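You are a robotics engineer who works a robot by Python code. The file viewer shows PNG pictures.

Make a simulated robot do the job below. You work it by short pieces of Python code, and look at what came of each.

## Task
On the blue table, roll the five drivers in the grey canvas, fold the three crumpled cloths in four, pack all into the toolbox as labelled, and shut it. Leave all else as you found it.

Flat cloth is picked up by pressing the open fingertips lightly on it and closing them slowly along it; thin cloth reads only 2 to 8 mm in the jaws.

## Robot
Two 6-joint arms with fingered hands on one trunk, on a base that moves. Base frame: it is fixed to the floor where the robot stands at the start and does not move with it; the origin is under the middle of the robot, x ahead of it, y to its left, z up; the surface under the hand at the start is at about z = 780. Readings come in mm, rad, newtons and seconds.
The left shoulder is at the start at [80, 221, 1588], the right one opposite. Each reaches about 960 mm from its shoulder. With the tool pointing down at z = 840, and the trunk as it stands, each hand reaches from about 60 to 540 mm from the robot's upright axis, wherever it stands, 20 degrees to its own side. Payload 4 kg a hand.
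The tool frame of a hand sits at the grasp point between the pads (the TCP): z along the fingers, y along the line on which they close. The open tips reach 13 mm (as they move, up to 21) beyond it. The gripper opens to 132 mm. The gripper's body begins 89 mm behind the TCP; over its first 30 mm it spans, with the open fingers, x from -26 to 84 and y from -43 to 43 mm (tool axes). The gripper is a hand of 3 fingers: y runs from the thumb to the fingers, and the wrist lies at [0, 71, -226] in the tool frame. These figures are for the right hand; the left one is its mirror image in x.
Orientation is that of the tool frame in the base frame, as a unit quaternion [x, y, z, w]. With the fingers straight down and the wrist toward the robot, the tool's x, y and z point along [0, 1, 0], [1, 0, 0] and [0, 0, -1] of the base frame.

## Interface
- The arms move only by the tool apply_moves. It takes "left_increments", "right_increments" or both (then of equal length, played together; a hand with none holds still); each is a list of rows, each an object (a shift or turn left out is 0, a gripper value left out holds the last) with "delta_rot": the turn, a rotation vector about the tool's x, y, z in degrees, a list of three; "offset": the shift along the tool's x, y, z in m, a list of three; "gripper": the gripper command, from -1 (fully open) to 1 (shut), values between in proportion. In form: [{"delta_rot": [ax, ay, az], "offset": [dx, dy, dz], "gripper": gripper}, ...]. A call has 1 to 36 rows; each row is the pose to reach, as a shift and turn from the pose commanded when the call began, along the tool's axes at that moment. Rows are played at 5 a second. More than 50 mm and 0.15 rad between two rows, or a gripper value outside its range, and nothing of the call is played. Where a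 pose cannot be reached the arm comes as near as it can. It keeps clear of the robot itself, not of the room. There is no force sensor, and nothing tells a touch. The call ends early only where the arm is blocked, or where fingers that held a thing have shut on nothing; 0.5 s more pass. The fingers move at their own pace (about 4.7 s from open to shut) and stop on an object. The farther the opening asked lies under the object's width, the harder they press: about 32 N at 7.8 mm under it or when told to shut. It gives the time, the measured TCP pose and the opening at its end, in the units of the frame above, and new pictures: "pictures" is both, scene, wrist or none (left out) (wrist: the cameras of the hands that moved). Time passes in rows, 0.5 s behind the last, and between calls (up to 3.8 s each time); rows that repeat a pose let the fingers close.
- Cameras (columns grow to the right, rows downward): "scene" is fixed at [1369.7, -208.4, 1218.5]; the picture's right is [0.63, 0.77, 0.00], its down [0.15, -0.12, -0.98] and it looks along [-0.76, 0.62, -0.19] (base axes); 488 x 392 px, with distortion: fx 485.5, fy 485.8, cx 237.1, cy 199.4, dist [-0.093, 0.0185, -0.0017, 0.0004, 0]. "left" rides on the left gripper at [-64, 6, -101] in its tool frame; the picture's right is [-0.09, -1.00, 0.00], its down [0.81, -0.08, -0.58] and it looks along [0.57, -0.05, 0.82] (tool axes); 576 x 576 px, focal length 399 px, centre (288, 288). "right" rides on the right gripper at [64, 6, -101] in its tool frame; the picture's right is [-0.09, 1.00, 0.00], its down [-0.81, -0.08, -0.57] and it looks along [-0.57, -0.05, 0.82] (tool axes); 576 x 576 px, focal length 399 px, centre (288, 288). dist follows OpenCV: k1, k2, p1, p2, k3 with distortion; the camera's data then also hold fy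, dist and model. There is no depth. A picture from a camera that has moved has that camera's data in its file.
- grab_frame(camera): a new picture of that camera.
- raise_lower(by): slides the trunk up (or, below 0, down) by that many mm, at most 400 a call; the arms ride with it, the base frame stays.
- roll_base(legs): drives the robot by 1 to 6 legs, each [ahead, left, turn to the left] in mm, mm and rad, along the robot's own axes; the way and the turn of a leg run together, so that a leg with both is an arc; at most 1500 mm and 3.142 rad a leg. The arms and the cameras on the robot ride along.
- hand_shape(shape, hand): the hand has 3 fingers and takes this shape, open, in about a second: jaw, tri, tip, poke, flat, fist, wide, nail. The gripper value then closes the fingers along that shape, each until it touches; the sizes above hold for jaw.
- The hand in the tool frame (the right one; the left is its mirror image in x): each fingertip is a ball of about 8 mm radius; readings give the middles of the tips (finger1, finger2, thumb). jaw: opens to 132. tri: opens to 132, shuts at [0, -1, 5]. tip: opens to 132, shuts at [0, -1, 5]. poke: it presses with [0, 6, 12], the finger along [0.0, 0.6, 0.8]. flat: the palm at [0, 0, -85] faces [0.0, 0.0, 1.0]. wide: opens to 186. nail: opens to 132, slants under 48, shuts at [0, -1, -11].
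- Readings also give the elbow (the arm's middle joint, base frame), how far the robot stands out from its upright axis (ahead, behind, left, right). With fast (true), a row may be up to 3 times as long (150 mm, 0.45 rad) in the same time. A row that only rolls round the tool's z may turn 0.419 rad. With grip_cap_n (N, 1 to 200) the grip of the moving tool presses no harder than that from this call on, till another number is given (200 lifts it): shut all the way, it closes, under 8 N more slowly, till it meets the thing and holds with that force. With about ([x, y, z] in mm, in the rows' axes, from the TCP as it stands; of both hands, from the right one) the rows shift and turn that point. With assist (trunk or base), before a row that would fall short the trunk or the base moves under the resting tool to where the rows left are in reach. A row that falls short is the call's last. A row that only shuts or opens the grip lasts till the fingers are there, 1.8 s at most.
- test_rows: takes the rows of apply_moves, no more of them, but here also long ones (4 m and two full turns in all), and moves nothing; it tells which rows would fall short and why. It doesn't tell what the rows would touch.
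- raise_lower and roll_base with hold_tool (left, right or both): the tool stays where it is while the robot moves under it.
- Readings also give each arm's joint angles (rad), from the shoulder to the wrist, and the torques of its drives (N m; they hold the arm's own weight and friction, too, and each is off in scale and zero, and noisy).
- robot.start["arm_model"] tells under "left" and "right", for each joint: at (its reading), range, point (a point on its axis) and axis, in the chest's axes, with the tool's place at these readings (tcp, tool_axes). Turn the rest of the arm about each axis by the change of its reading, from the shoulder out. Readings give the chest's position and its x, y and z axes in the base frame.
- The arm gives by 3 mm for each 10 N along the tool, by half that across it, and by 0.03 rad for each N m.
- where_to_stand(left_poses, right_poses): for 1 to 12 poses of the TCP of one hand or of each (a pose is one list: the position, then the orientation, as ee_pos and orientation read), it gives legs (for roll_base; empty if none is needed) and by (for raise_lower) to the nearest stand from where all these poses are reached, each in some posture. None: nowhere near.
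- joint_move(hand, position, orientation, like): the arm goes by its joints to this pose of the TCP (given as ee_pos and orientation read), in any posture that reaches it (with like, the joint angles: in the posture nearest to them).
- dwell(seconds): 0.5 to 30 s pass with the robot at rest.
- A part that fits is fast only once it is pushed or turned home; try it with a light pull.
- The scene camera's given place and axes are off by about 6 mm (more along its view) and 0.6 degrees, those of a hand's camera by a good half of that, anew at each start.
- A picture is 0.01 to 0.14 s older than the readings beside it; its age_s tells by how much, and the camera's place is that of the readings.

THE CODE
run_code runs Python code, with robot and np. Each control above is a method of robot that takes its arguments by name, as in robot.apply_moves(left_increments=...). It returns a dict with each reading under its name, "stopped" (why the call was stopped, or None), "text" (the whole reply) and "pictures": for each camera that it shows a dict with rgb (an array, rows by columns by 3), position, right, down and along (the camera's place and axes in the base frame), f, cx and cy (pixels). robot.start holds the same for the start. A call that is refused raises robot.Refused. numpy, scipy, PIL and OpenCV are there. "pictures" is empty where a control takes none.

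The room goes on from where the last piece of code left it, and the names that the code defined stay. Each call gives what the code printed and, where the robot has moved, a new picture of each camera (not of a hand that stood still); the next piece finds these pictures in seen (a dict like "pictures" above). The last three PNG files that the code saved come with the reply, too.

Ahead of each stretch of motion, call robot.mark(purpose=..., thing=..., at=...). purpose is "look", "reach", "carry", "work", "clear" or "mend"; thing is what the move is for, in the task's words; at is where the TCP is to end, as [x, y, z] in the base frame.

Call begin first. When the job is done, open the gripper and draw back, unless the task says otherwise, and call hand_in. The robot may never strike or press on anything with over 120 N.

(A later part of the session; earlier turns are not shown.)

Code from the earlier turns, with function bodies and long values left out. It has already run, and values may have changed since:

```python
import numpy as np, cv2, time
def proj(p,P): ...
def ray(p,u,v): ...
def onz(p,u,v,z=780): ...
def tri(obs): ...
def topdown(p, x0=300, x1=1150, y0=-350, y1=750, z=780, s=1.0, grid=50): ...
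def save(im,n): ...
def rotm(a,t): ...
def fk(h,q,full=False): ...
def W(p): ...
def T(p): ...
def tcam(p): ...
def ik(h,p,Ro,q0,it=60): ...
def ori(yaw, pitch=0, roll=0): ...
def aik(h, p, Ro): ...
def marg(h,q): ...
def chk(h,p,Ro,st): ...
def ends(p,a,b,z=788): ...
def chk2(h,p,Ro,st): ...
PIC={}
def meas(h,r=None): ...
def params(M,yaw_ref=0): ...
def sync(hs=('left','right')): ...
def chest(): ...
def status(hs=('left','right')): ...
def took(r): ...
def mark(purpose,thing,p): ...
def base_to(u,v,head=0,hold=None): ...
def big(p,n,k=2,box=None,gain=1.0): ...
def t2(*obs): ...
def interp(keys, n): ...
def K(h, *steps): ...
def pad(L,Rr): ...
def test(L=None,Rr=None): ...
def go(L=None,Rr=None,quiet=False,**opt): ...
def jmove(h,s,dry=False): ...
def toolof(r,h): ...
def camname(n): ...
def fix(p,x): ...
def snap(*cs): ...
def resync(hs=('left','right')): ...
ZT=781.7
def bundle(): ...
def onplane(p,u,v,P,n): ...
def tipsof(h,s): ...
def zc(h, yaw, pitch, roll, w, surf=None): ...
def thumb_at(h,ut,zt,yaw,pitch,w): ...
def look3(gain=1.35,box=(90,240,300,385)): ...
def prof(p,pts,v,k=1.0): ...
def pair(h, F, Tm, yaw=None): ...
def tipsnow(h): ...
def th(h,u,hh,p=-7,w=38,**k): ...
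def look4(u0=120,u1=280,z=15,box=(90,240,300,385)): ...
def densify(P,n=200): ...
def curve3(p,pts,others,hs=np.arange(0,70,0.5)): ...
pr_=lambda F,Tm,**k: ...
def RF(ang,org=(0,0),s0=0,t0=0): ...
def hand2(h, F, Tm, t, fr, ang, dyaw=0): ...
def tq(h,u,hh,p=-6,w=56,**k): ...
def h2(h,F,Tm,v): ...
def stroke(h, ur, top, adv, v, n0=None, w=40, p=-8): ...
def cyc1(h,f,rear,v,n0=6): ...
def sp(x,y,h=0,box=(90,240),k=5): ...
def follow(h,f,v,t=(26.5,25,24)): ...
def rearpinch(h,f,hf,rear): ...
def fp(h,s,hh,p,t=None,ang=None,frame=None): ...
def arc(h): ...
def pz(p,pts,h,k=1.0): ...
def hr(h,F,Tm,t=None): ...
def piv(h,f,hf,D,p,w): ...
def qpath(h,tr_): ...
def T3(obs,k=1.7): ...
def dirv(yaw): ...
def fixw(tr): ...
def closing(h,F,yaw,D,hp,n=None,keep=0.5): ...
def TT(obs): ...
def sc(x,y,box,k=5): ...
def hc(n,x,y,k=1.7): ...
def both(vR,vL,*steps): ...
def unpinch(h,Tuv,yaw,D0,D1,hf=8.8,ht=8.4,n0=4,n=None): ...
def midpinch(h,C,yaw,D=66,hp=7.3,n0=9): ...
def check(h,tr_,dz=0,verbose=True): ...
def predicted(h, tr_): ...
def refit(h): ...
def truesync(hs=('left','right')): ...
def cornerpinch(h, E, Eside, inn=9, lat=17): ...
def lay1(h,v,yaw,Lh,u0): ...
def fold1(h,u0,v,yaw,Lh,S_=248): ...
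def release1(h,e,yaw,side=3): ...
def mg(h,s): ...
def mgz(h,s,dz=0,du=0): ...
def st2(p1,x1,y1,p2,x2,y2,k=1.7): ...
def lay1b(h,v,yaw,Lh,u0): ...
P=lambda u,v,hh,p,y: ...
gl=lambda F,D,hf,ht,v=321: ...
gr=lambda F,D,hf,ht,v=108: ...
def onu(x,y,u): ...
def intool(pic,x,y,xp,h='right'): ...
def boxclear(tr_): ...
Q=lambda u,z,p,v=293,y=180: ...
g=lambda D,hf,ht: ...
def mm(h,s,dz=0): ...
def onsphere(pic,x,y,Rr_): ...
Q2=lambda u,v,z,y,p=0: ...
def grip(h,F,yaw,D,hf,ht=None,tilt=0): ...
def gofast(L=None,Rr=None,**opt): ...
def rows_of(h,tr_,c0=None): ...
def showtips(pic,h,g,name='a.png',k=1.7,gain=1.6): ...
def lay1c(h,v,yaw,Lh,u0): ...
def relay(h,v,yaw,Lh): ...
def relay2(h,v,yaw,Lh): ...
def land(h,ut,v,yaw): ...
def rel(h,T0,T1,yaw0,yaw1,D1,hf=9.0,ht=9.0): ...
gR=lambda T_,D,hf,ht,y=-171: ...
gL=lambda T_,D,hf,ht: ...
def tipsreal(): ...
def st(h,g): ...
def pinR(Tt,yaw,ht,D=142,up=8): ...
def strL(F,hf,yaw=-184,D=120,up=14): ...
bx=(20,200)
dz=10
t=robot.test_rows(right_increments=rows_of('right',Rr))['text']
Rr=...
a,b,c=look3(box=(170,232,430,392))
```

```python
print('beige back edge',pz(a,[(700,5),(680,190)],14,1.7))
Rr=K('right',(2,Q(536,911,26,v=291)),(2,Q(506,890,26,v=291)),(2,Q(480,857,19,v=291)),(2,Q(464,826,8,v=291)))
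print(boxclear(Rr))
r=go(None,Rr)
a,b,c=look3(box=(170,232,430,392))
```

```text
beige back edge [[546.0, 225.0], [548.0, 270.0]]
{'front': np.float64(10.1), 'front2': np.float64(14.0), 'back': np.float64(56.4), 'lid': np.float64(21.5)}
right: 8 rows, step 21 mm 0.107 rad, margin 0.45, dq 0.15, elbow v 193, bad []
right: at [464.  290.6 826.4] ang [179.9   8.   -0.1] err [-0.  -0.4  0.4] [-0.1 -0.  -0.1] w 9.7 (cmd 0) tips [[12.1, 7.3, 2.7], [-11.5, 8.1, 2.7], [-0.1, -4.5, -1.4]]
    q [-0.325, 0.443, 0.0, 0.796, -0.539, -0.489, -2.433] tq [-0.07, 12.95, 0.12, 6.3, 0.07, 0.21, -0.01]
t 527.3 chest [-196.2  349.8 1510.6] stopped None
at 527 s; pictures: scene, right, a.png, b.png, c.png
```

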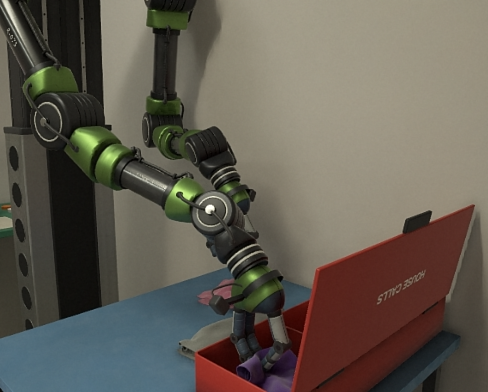

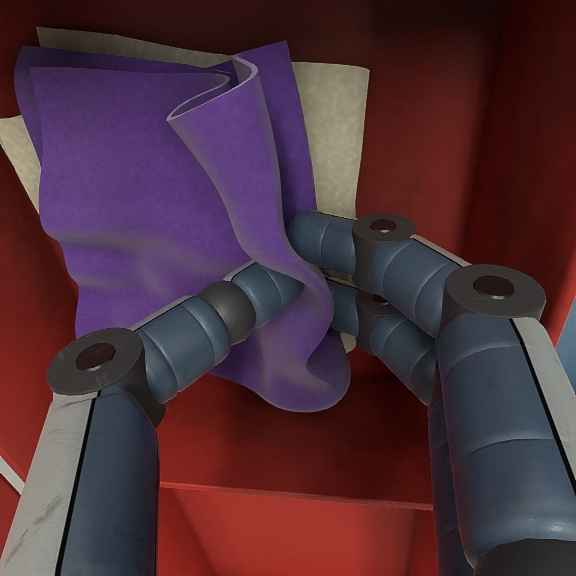

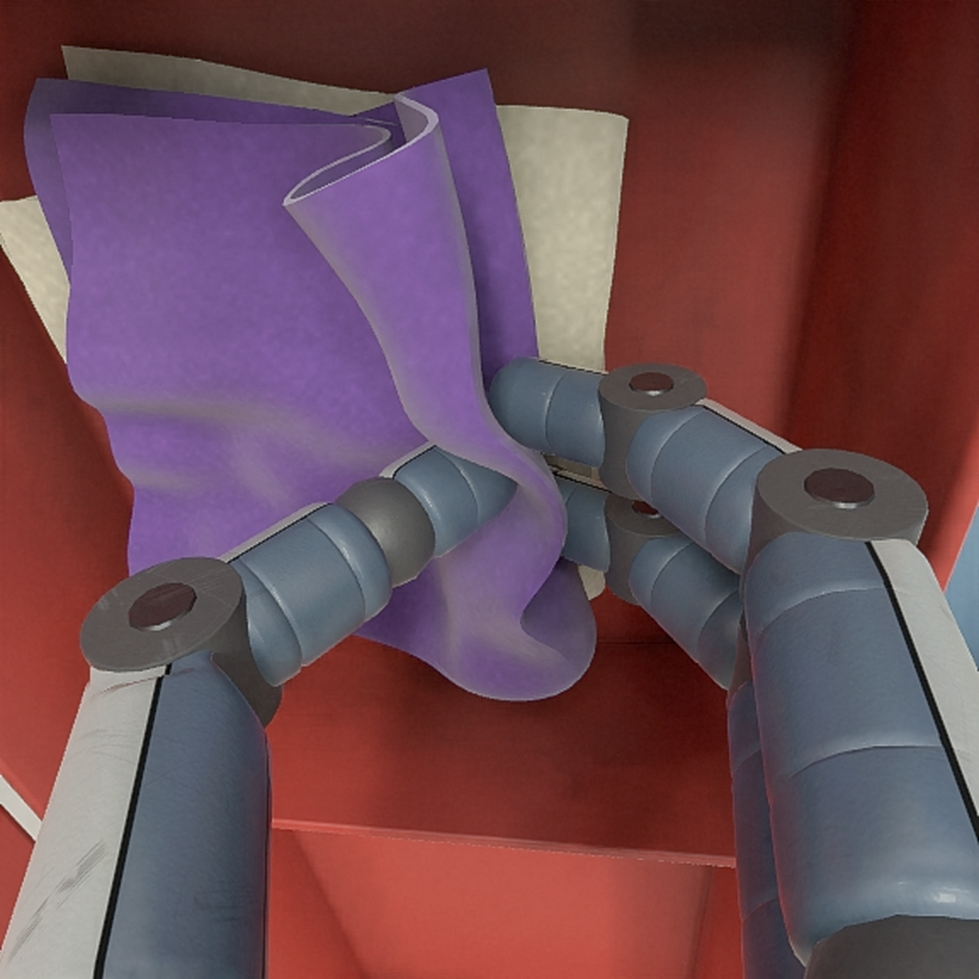

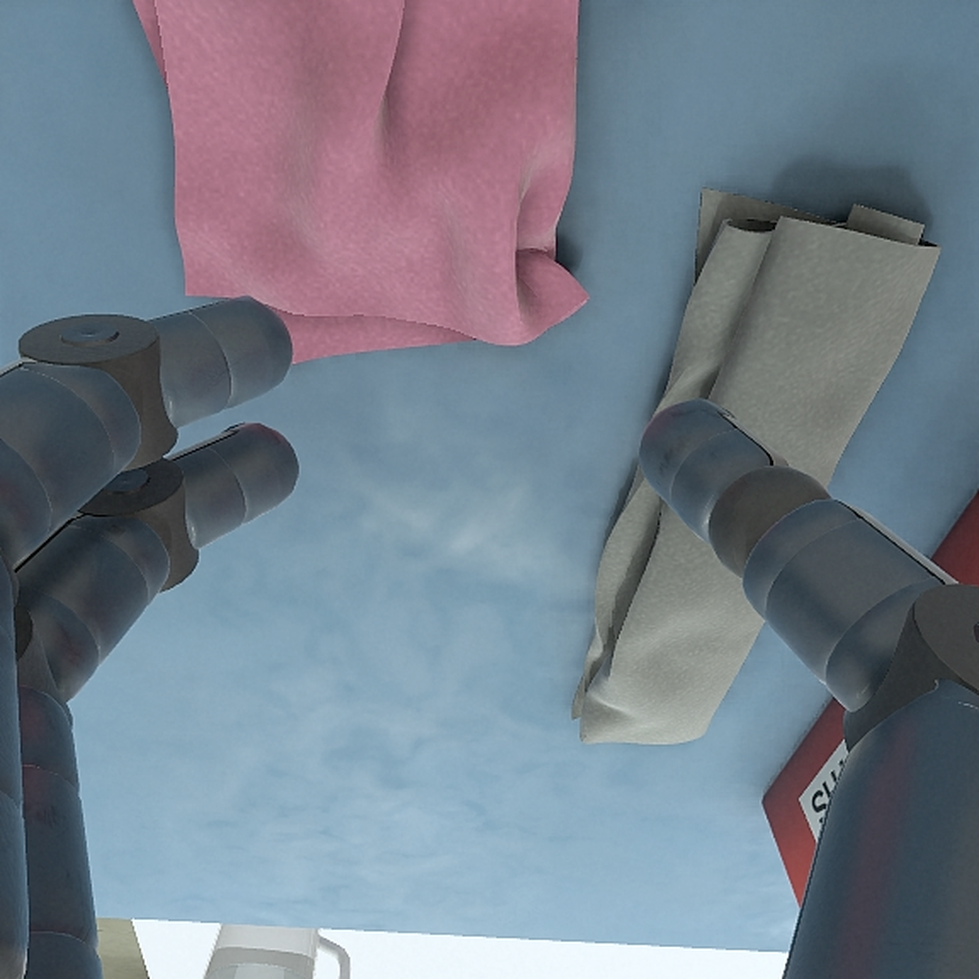

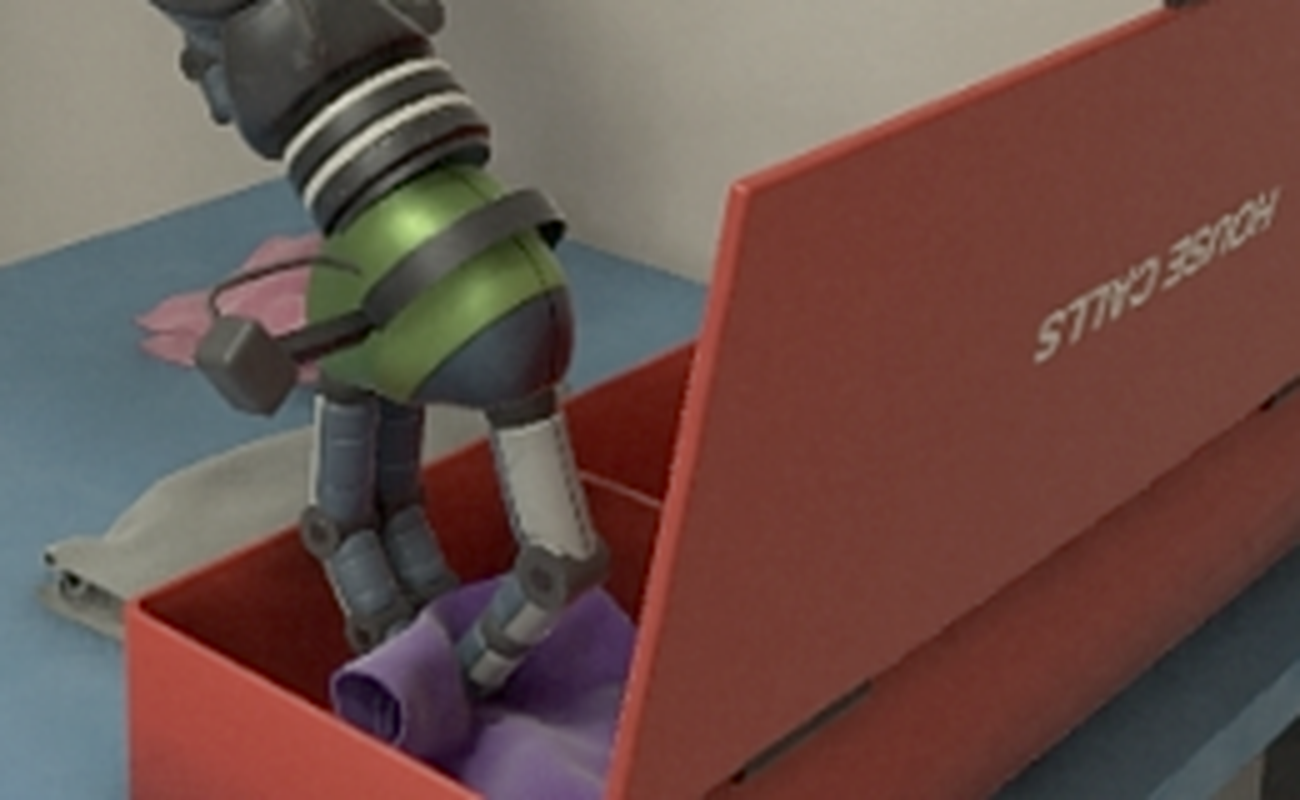

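```python
Rr=K('right',(4,dict(w=26,du=1,dz=4,pitch=0)),(2,dict(dz=10,du=-3,pitch=-5)))
print(boxclear(Rr))
mark('clear','purple cloth',Rr[-1][:3])
r=go(None,Rr)
a,b,c=look3(box=(170,232,430,392))
```

```text
{'front': np.float64(11.7), 'front2': np.float64(15.5), 'back': np.float64(54.1), 'lid': np.float64(56.5)}
right: 6 rows, step 5 mm 0.050 rad, margin 0.26, dq 0.05, elbow v 202, bad []
right: at [462.3 290.8 840.6] ang [179.8  -5.1  -0.1] err [ 0.3 -0.2  0.6] [-0.2 -0.1 -0.1] w 26.2 (cmd 26) tips [[12.3, 20.2, 4.9], [-11.9, 20.8, 5.5], [0.4, -22.5, 4.7]]
    q [-0.297, 0.6, 0.0, 0.63, -0.283, -0.66, -2.667] tq [0.04, 14.29, -0.43, 7.0, -0.05, -0.02, -0.16]
t 529.1 chest [-196.1  349.8 1510.6] stopped None
at 529 s; pictures: scene, right, a.png, b.png, c.png
```

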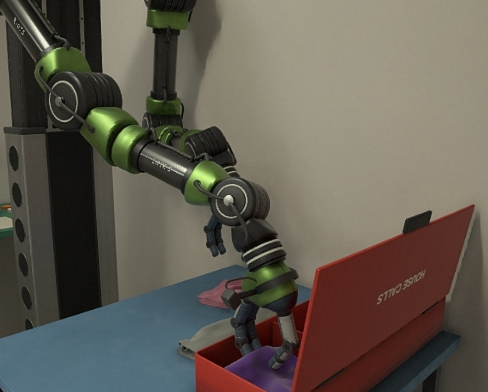

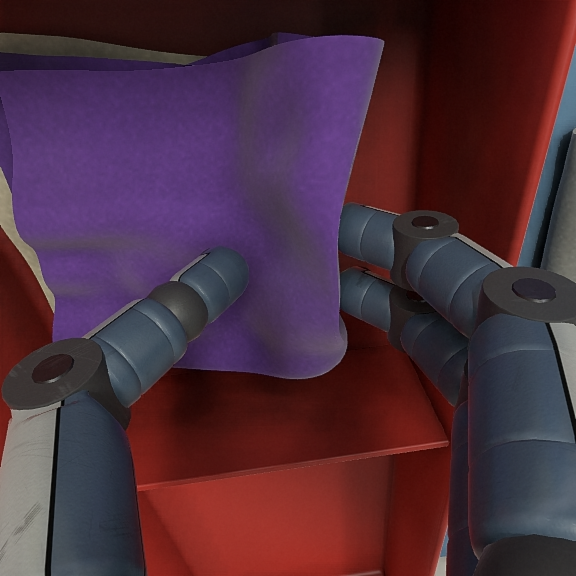

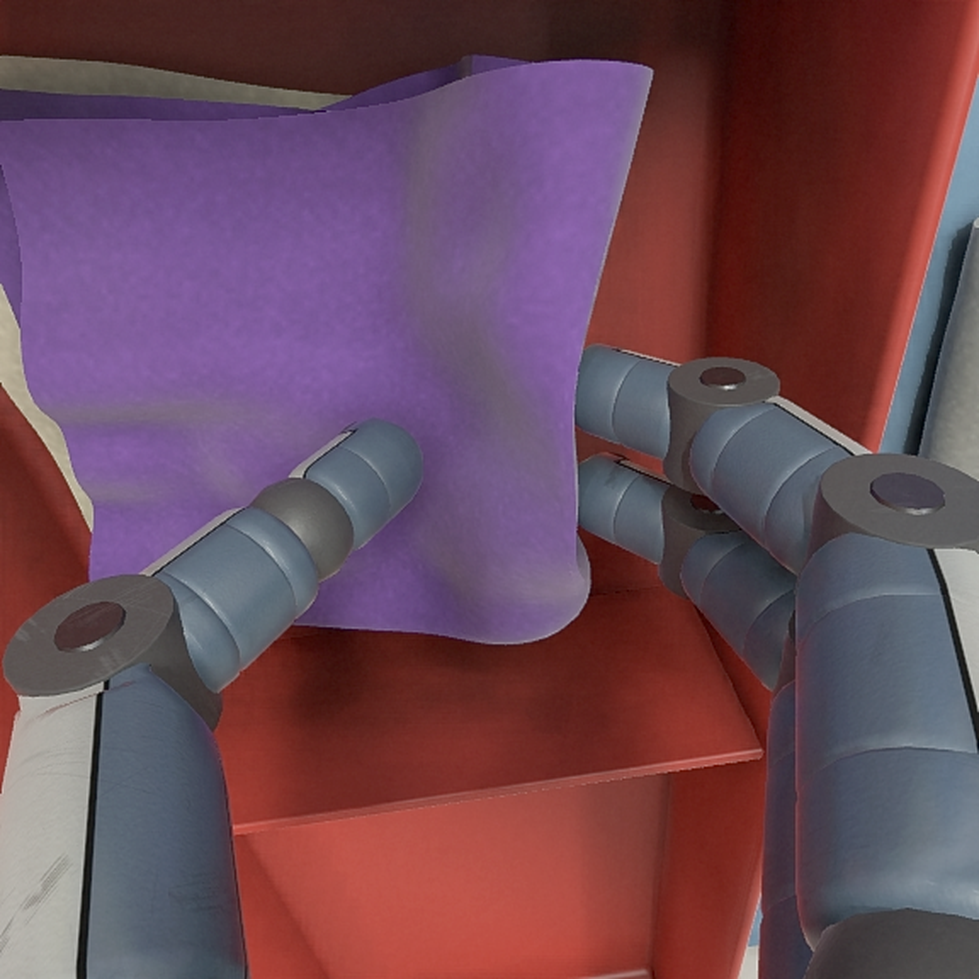

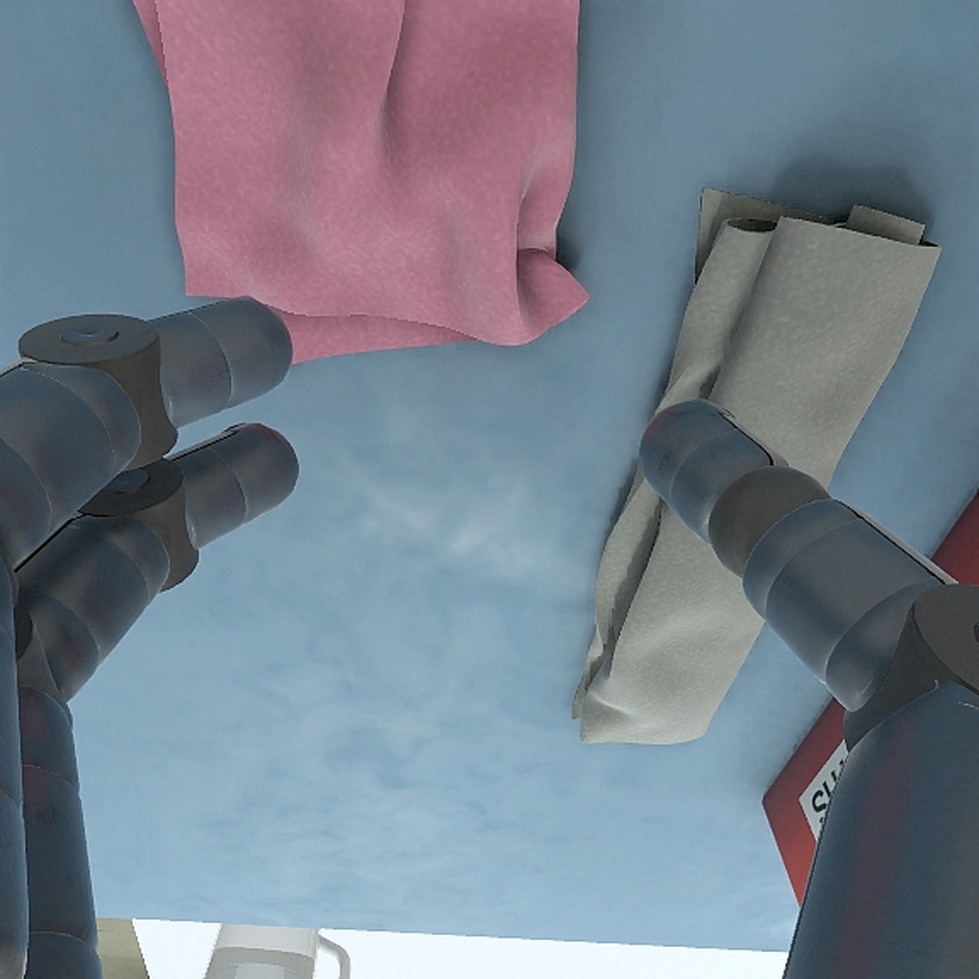

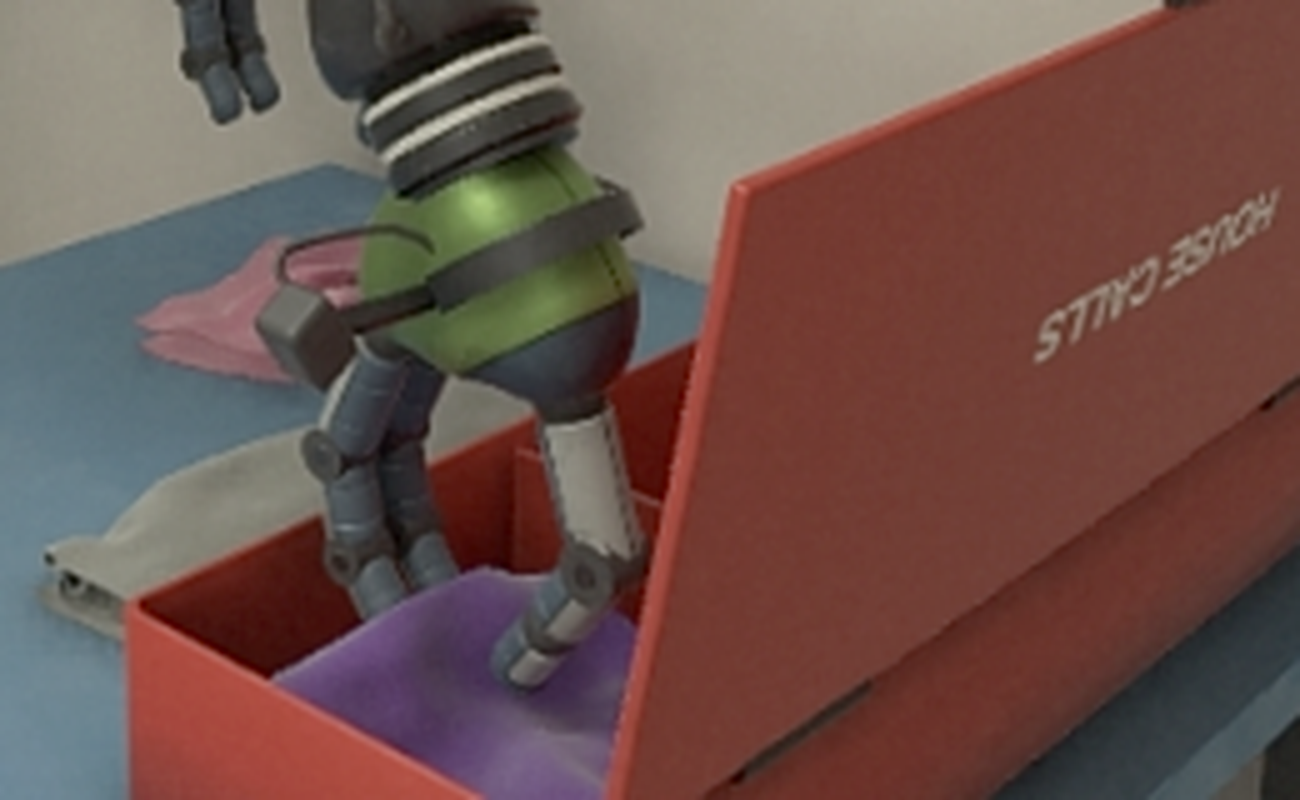

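```python
Rr=K('right',(2,dict(du=-10,dz=6,pitch=-8)),(2,dict(du=-4,dz=34,pitch=-4)),(3,dict(p=[440,290,935],pitch=4,w=40)))
print(boxclear(Rr))
r=go(None,Rr)
a,b,c=look3(box=(170,232,430,392))
```

```text
{'front': np.float64(13.9), 'front2': np.float64(17.8), 'back': np.float64(58.9), 'lid': np.float64(61.0)}
right: 7 rows, step 22 mm 0.055 rad, margin 0.27, dq 0.18, elbow v 202, bad []
right: at [440.1 290.3 935.8] ang [179.9   4.2  -0.1] err [0.1 0.3 0.8] [-0.1  0.2 -0.1] w 39.4 (cmd 40) tips [[12.2, 28.3, 4.4], [-12.5, 28.0, 5.7], [0.1, -28.7, 4.4]]
    q [-0.332, 0.318, 0.0, 1.335, -0.291, -0.93, -2.721] tq [0.0, 12.49, -0.37, 6.29, -0.04, 0.36, -0.04]
t 531.1 chest [-196.7  349.7 1510.7] stopped None
at 531 s; pictures: scene, right, a.png, b.png, c.png
```

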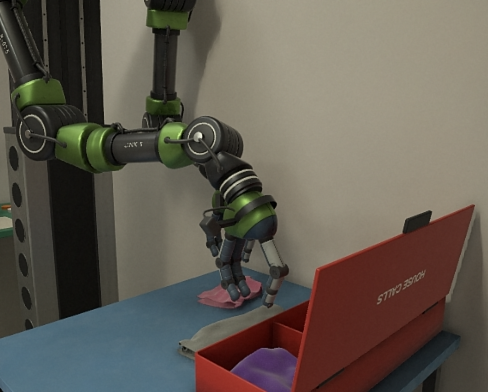

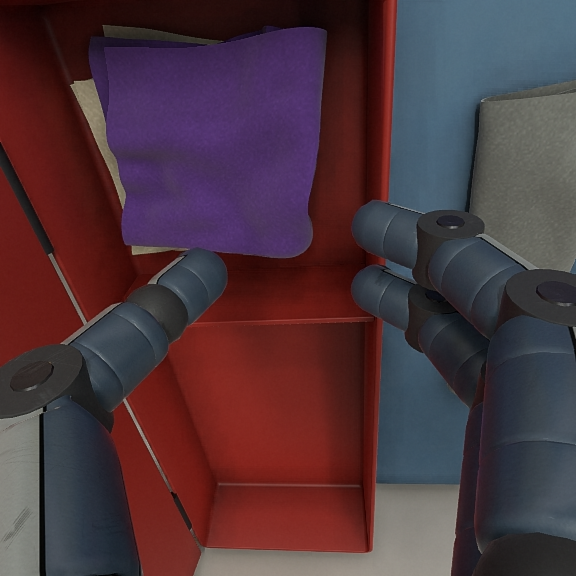

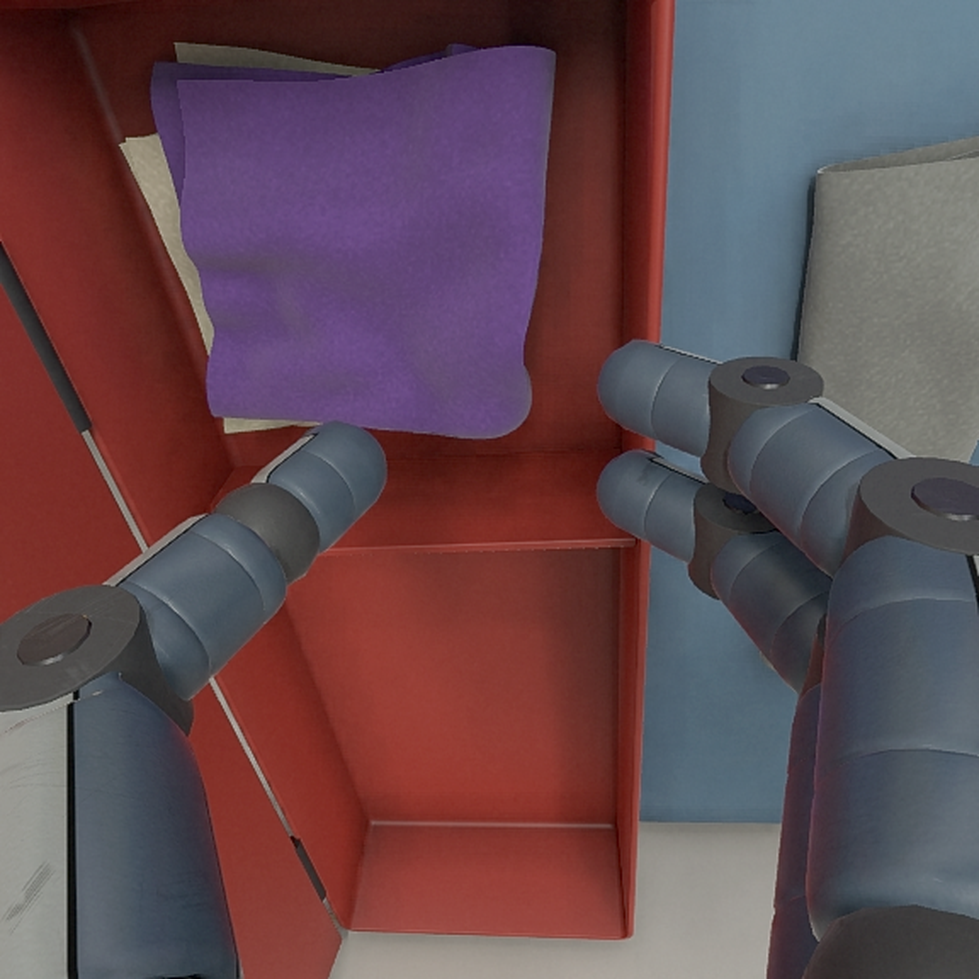

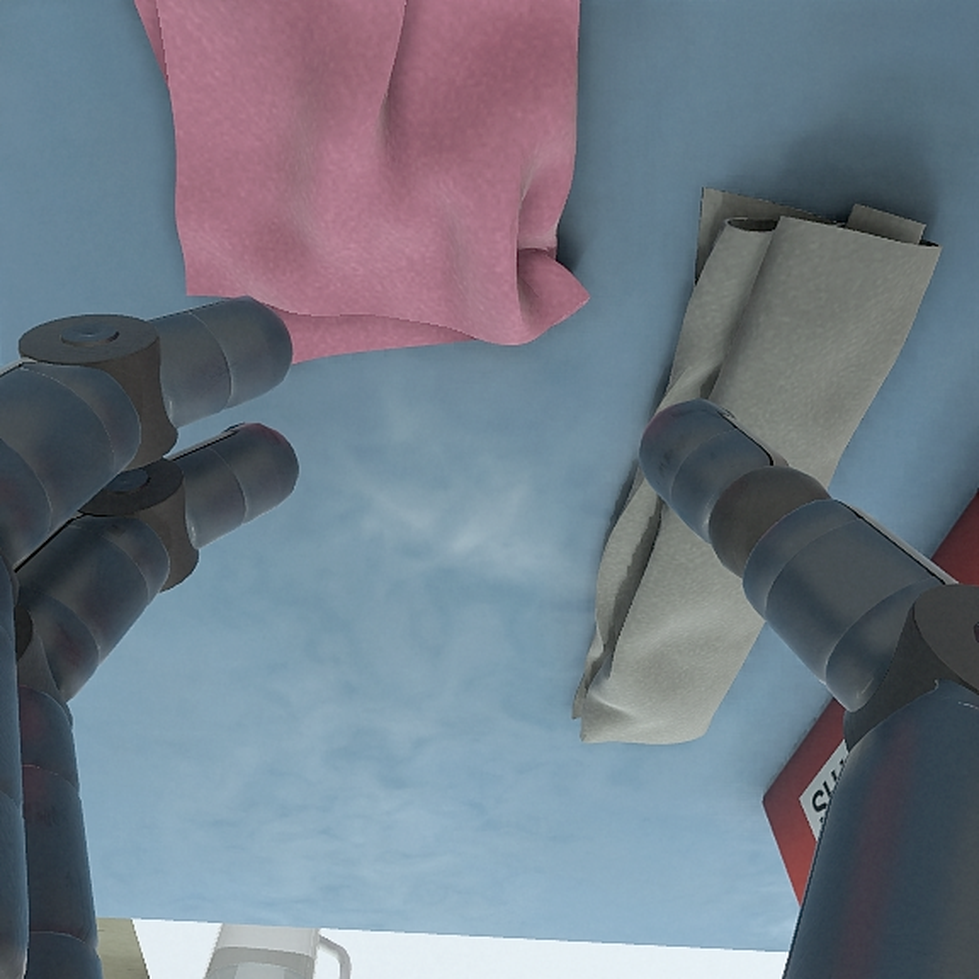

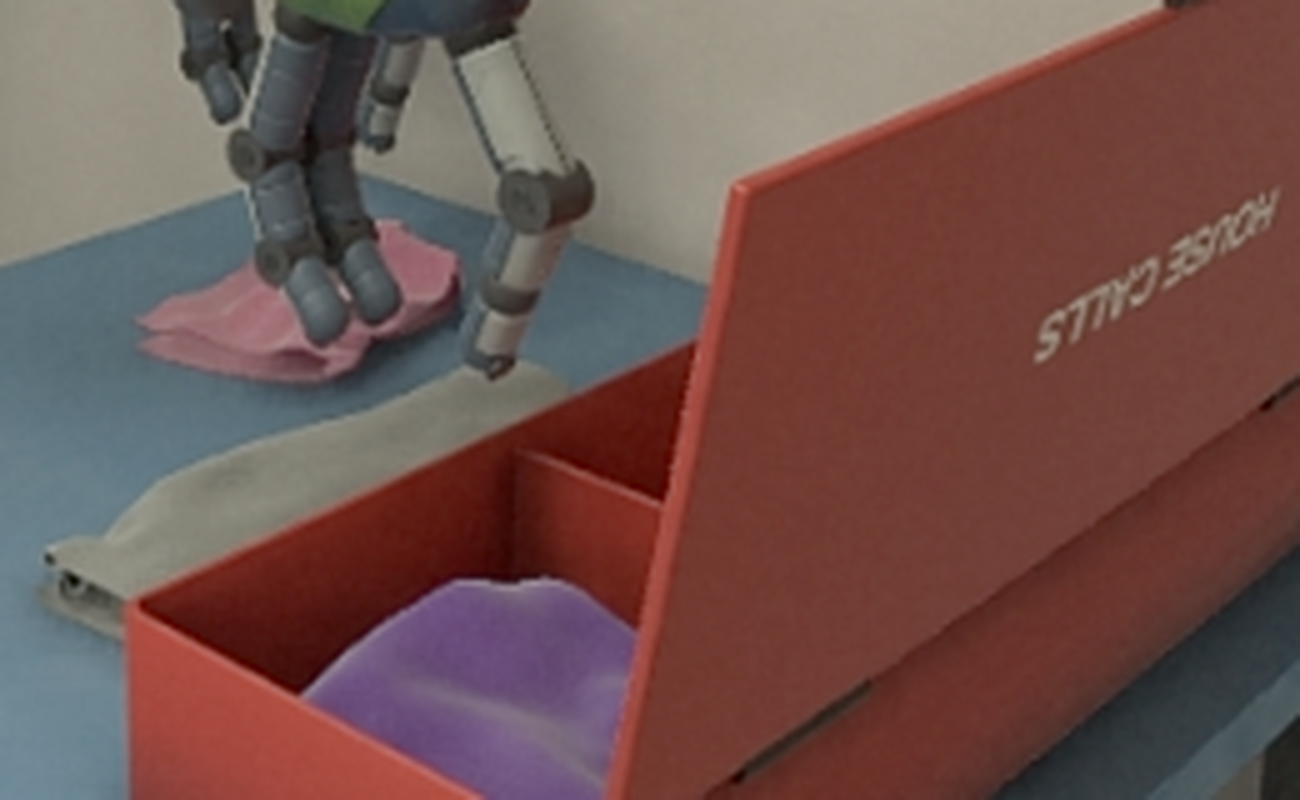

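```python
bx=(170,232)
print('front-left top',TT([hc('right',500,425),sc(545,578,bx)]))
print('front mid',TT([hc('right',528,330),sc(460,580,bx)]))
print('corners',pz(a,[(180,80),(552,50),(490,437),(212,415)],35,1.7))
for dz in (0,-40,-85,-125,-165):
    o=[]
    for h,s in (('left',[165,555,795,-90,0,0]),('left',[165,555,795,-107,0,0]),('left',[180,520,930,-110,0,0]),('left',[330,400,1000,-150,0,0]),('left',[440,292,990,-180,0,0]),('left',[440,293,930,-180,-5,0]),('left',[520,293,850,-180,15,0])):
        m=mgz(h,s,dz);o.append(None if m is None else (int(m.argmin()),float(m.min())))
    print(dz,o)
big(c,'c.png',14,(192,270,268,315),gain=1.5)
```

```text
front-left top ([450.4, 342.1, 47.3], [1.2, 0.4])
front mid ([440.0, 307.5, 54.6], [8.0, 2.6])
corners [[534.0, 229.0], [427.0, 232.0], [456.0, 353.0], [562.0, 337.0]]
0 [(4, 0.43), (4, 0.61), (4, 0.28), (4, 0.51), (5, 0.44), (5, 0.47), None]
-40 [(4, 0.34), (4, 0.52), (4, 0.19), (4, 0.42), (5, 0.39), (5, 0.42), None]
-85 [(4, 0.24), (4, 0.43), (4, 0.09), (4, 0.31), (5, 0.35), (5, 0.38), (2, 0.44)]
-125 [(4, 0.15), (4, 0.34), (4, -0.0), (4, 0.22), (5, 0.32), (5, 0.35), (2, 0.63)]
-165 [(4, 0.06), (4, 0.25), (4, -0.09), (4, 0.13), (5, 0.29), (5, 0.32), (5, 0.54)]
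at 531 s; pictures: c.png
```

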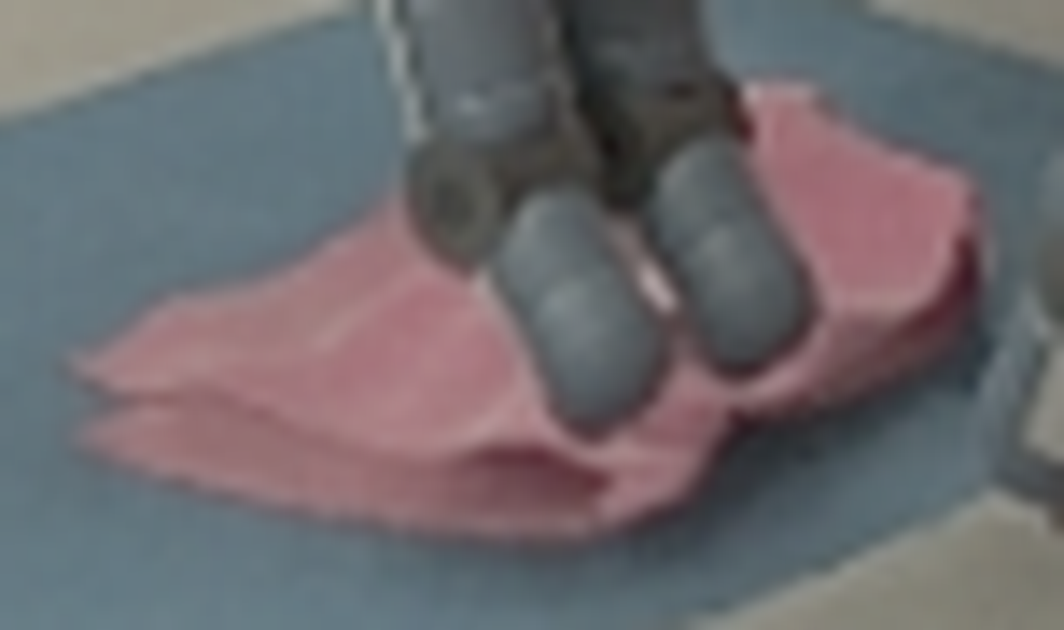

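```python
def elb(h,s,dz=0):
    cp,cR=chest();cp=cp+[0,0,dz];s=np.array(s,float);q=aik(h,(s[:3]-cp)@cR,cR.T@ori(*s[3:6]))
    return None if q is None else (np.round(fk(h,q,True)[2][2]@cR.T+cp).tolist(),round(float(marg(h,q).min()),2))
for dz in (0,-85,-125,-165):
    print(dz,[elb('left',s,dz) for s in ([165,555,850,-100,0,0],[165,555,795,-100,0,0],[165,555,795,-90,0,0],[200,530,920,-115,6,0])])
print('pink (left cam)',pz(b,[(187,294),(290,360),(470,340),(588,296),(578,5),(135,2),(178,150)],12,1.7))
print('pink (scene)',[sp(x,y,h,(192,270),14) for x,y,h in((790,85,25),(975,185,25),(975,370,2),(70,358,10),(75,438,3),(600,535,3))])
```

```text
0 [([-171.0, 584.0, 1137.0], 0.41), ([-157.0, 580.0, 1136.0], 0.54), ([-146.0, 576.0, 1135.0], 0.43), ([-174.0, 589.0, 1138.0], 0.47)]
-85 [([-176.0, 586.0, 1053.0], 0.22), ([-175.0, 585.0, 1053.0], 0.35), ([-164.0, 582.0, 1052.0], 0.24), ([-163.0, 585.0, 1052.0], 0.28)]
-125 [([-171.0, 584.0, 1012.0], 0.13), ([-176.0, 586.0, 1013.0], 0.26), ([-165.0, 582.0, 1012.0], 0.15), ([-150.0, 580.0, 1010.0], 0.18)]
-165 [([-161.0, 581.0, 971.0], 0.04), ([-173.0, 585.0, 973.0], 0.17), ([-161.0, 581.0, 971.0], 0.06), ([-131.0, 573.0, 969.0], 0.09)]
pink (left cam) [[104.0, 466.0], [135.0, 449.0], [191.0, 465.0], [225.0, 484.0], [205.0, 555.0], [98.0, 538.0], [105.0, 506.0]]
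pink (scene) [[137.0, 600.0, 25.0], [193.0, 587.0, 25.0], [210.0, 569.0, 2.0], [115.0, 454.0, 10.0], [128.0, 443.0, 3.0], [215.0, 476.0, 3.0]]
at 531 s; pictures: none, as the robot has not moved
```

```python
L=K('left',(9,dict(p=[162,552,ZT+66],yaw=-107,pitch=0,roll=0,w=54)))
Rr=K('right',(8,dict(p=[315,130,925],yaw=168,pitch=2,roll=0,w=60)),(1,{}))
mark('reach','pink cloth',L[-1][:3])
r=gofast(L,Rr) if not check('left',L) else go(L,Rr)
r=took(robot.raise_lower(by=-150,hold_tool='both'));print(r['stopped']);truesync();status(['left','right'])
a,b,c=look3(box=(130,240,330,340))
```

```text
left: 9 rows, step 13 mm 0.173 rad, margin 0.46, dq 0.17, elbow v 600, bad []
left: at [161.7 551.4 846.2] ang [-106.9    0.8    0.1] err [-0.3 -0.6 -1.5] [0.1 0.8 0.1] w 54.1 (cmd 54) tips [[-11.4, 35.5, 4.6], [11.6, 35.0, 5.1], [0.5, -36.3, 4.3]]
    q [-0.328, -0.279, 0.0, 1.763, -0.705, -1.513, -1.48] tq [-2.9, 6.19, 0.32, 9.26, -0.48, -0.2, 0.03]
right: at [314.8 129.4 925.4] ang [168.    2.3  -0.2] err [-0.2 -0.6  0.4] [ 0.   0.3 -0.2] w 59.7 (cmd 60) tips [[12.0, 38.2, 5.1], [-12.1, 37.9, 5.9], [0.1, -38.6, 4.6]]
    q [-0.045, -0.072, 0.0, 1.796, -0.197, -1.009, -2.841] tq [0.14, 6.03, 0.12, 7.15, -0.04, 0.33, 0.07]
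t 533.5 chest [-197.3  349.2 1510.7] stopped None
None
left shift [-0.6 -0.7 -1.5] [ 0.1 -1.   0.1]
right shift [0.2 0.1 0.7] [-0.1 -0.  -0. ]
left: at [161.7 551.5 846.5] ang [-106.9    0.8    0.1] err [0.3 0.2 0.3] [ 0.1 -0.2 -0. ] w 54.1 (cmd 54) tips [[-11.4, 35.5, 4.6], [11.6, 35.0, 5.1], [0.5, -36.3, 4.3]]
    q [-0.326, -0.272, 0.0, 2.196, -0.738, -1.845, -1.772] tq [-2.24, 5.6, 0.32, 8.74, -0.4, 0.12, -0.03]
right: at [314.8 129.7 926.7] ang [168.    2.3  -0.2] err [-0.4 -0.4  1. ] [ 0.   0.2 -0.1] w 59.7 (cmd 60) tips [[12.0, 38.2, 5.1], [-12.1, 37.9, 5.9], [0.1, -38.6, 4.6]]
    q [-0.045, 0.035, 0.0, 2.138, -0.169, -1.45, -2.927] tq [0.35, 6.84, -0.94, 5.2, -0.01, 0.35, -0.07]
t 536.5 chest [-197.5  349.2 1361. ] stopped None
at 536 s; pictures: scene, right, left, a.png, b.png, c.png
```

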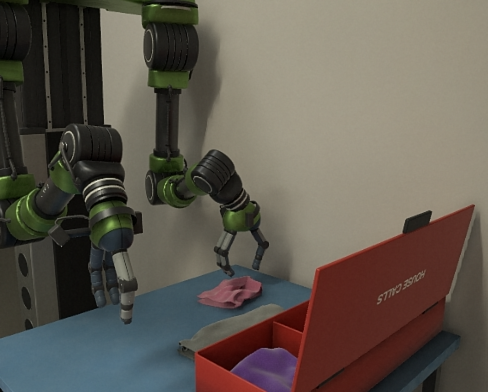

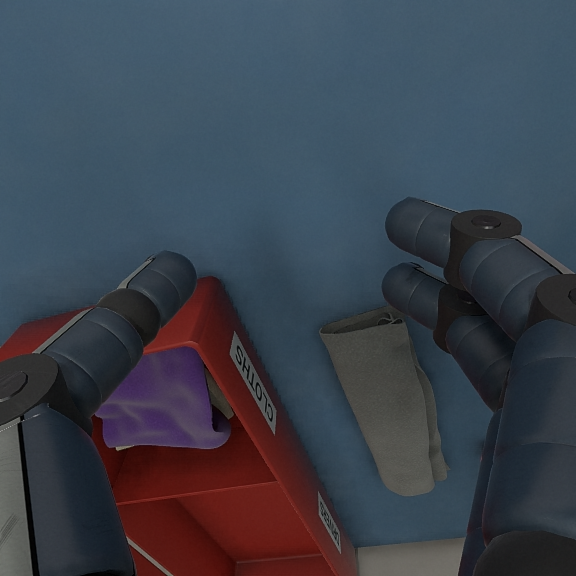

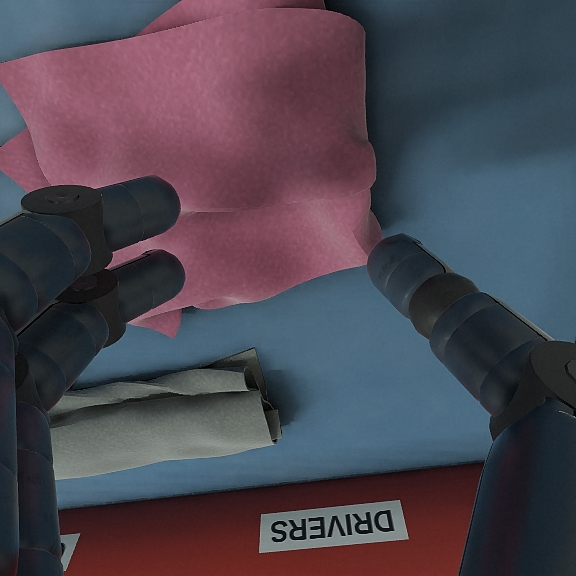

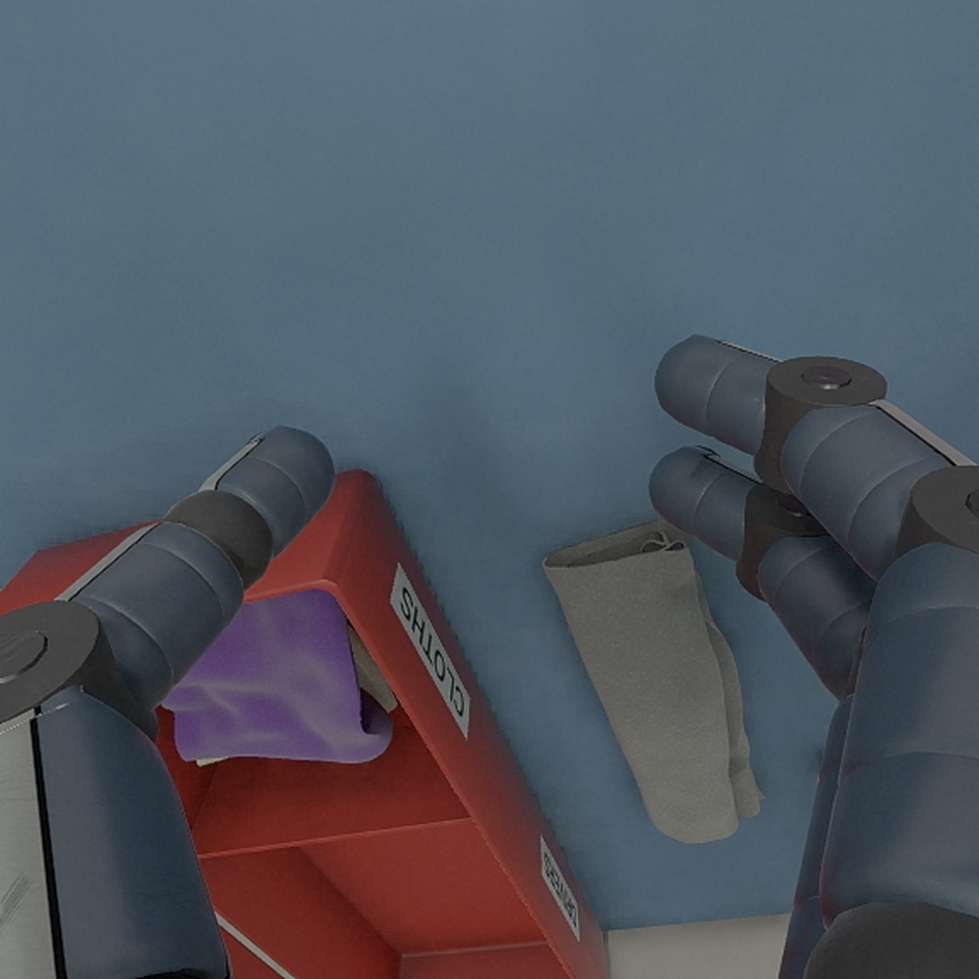

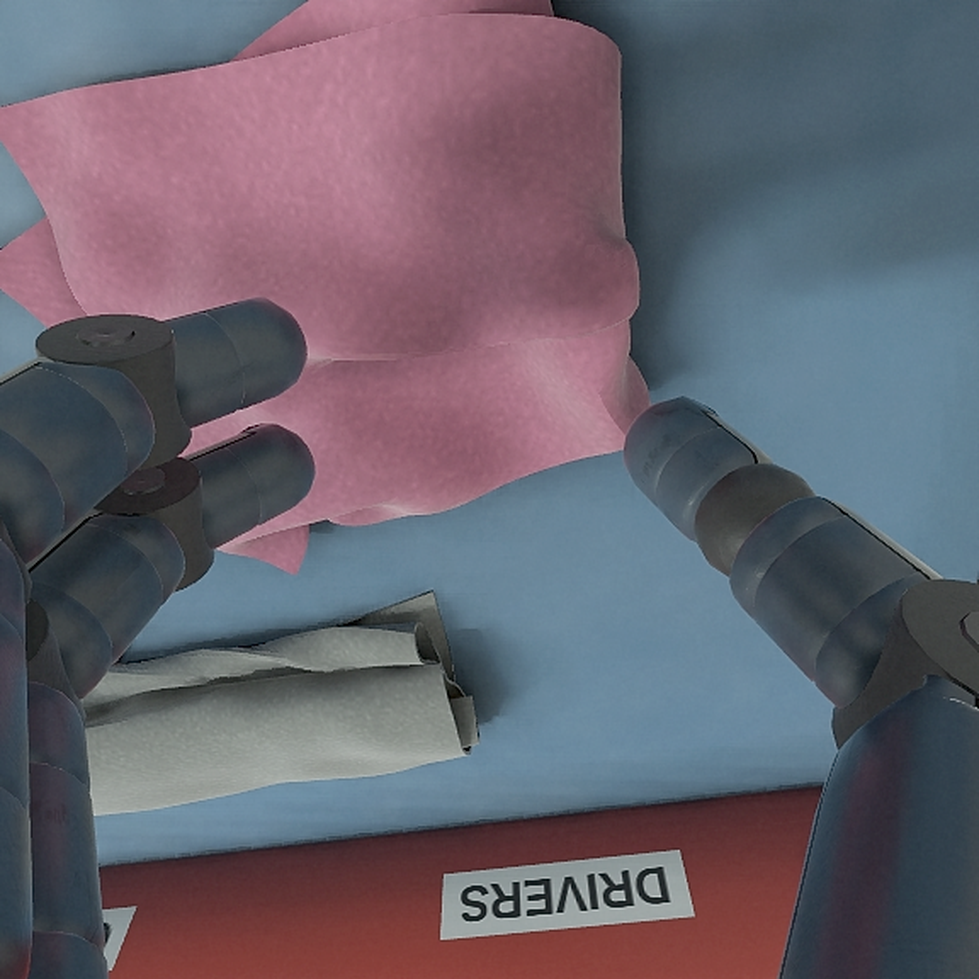

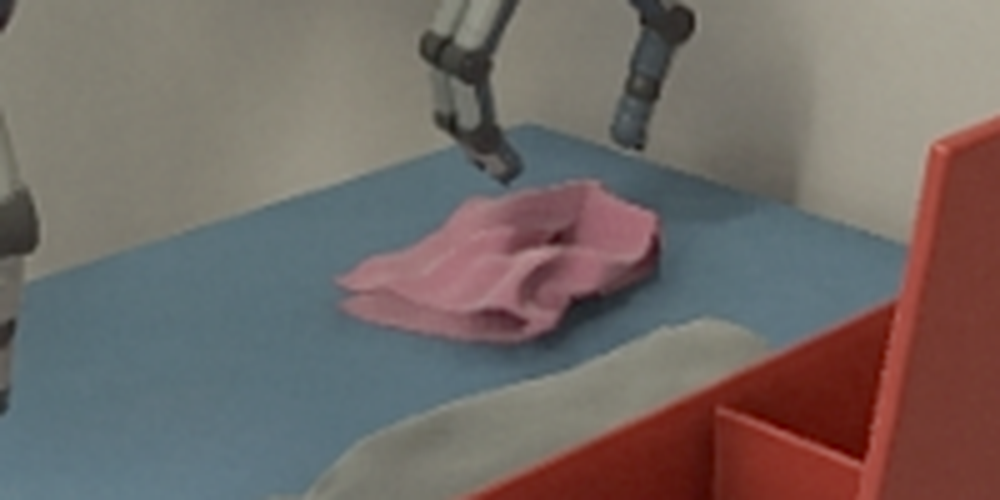

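```python
im=topdown(b,60,270,410,630,ZT+15,4.2);save(np.clip(im*1.25,0,255).astype(np.uint8),'a.png')
big(c,'c.png',14,(192,270,268,315),gain=1.5)
bx=(130,240)
print('fold near top',TT([hc('left',615,45),sc(598,182,bx)]))
print('fold far top',TT([hc('left',625,448),sc(657,215,bx)]))
print('top near corner',TT([hc('left',-5,106),sc(336,281,bx)]))
print('top inner corner',TT([hc('left',0,255),sc(337,305,bx)]))
print('far tip',TT([hc('left',296,574),sc(545,335,bx)]))
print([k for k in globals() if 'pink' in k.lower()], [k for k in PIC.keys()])
```

```text
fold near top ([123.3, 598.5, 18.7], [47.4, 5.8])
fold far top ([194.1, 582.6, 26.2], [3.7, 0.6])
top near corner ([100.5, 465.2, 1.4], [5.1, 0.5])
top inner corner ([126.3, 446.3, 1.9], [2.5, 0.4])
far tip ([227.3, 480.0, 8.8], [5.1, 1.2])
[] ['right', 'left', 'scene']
at 536 s; pictures: a.png, c.png
```

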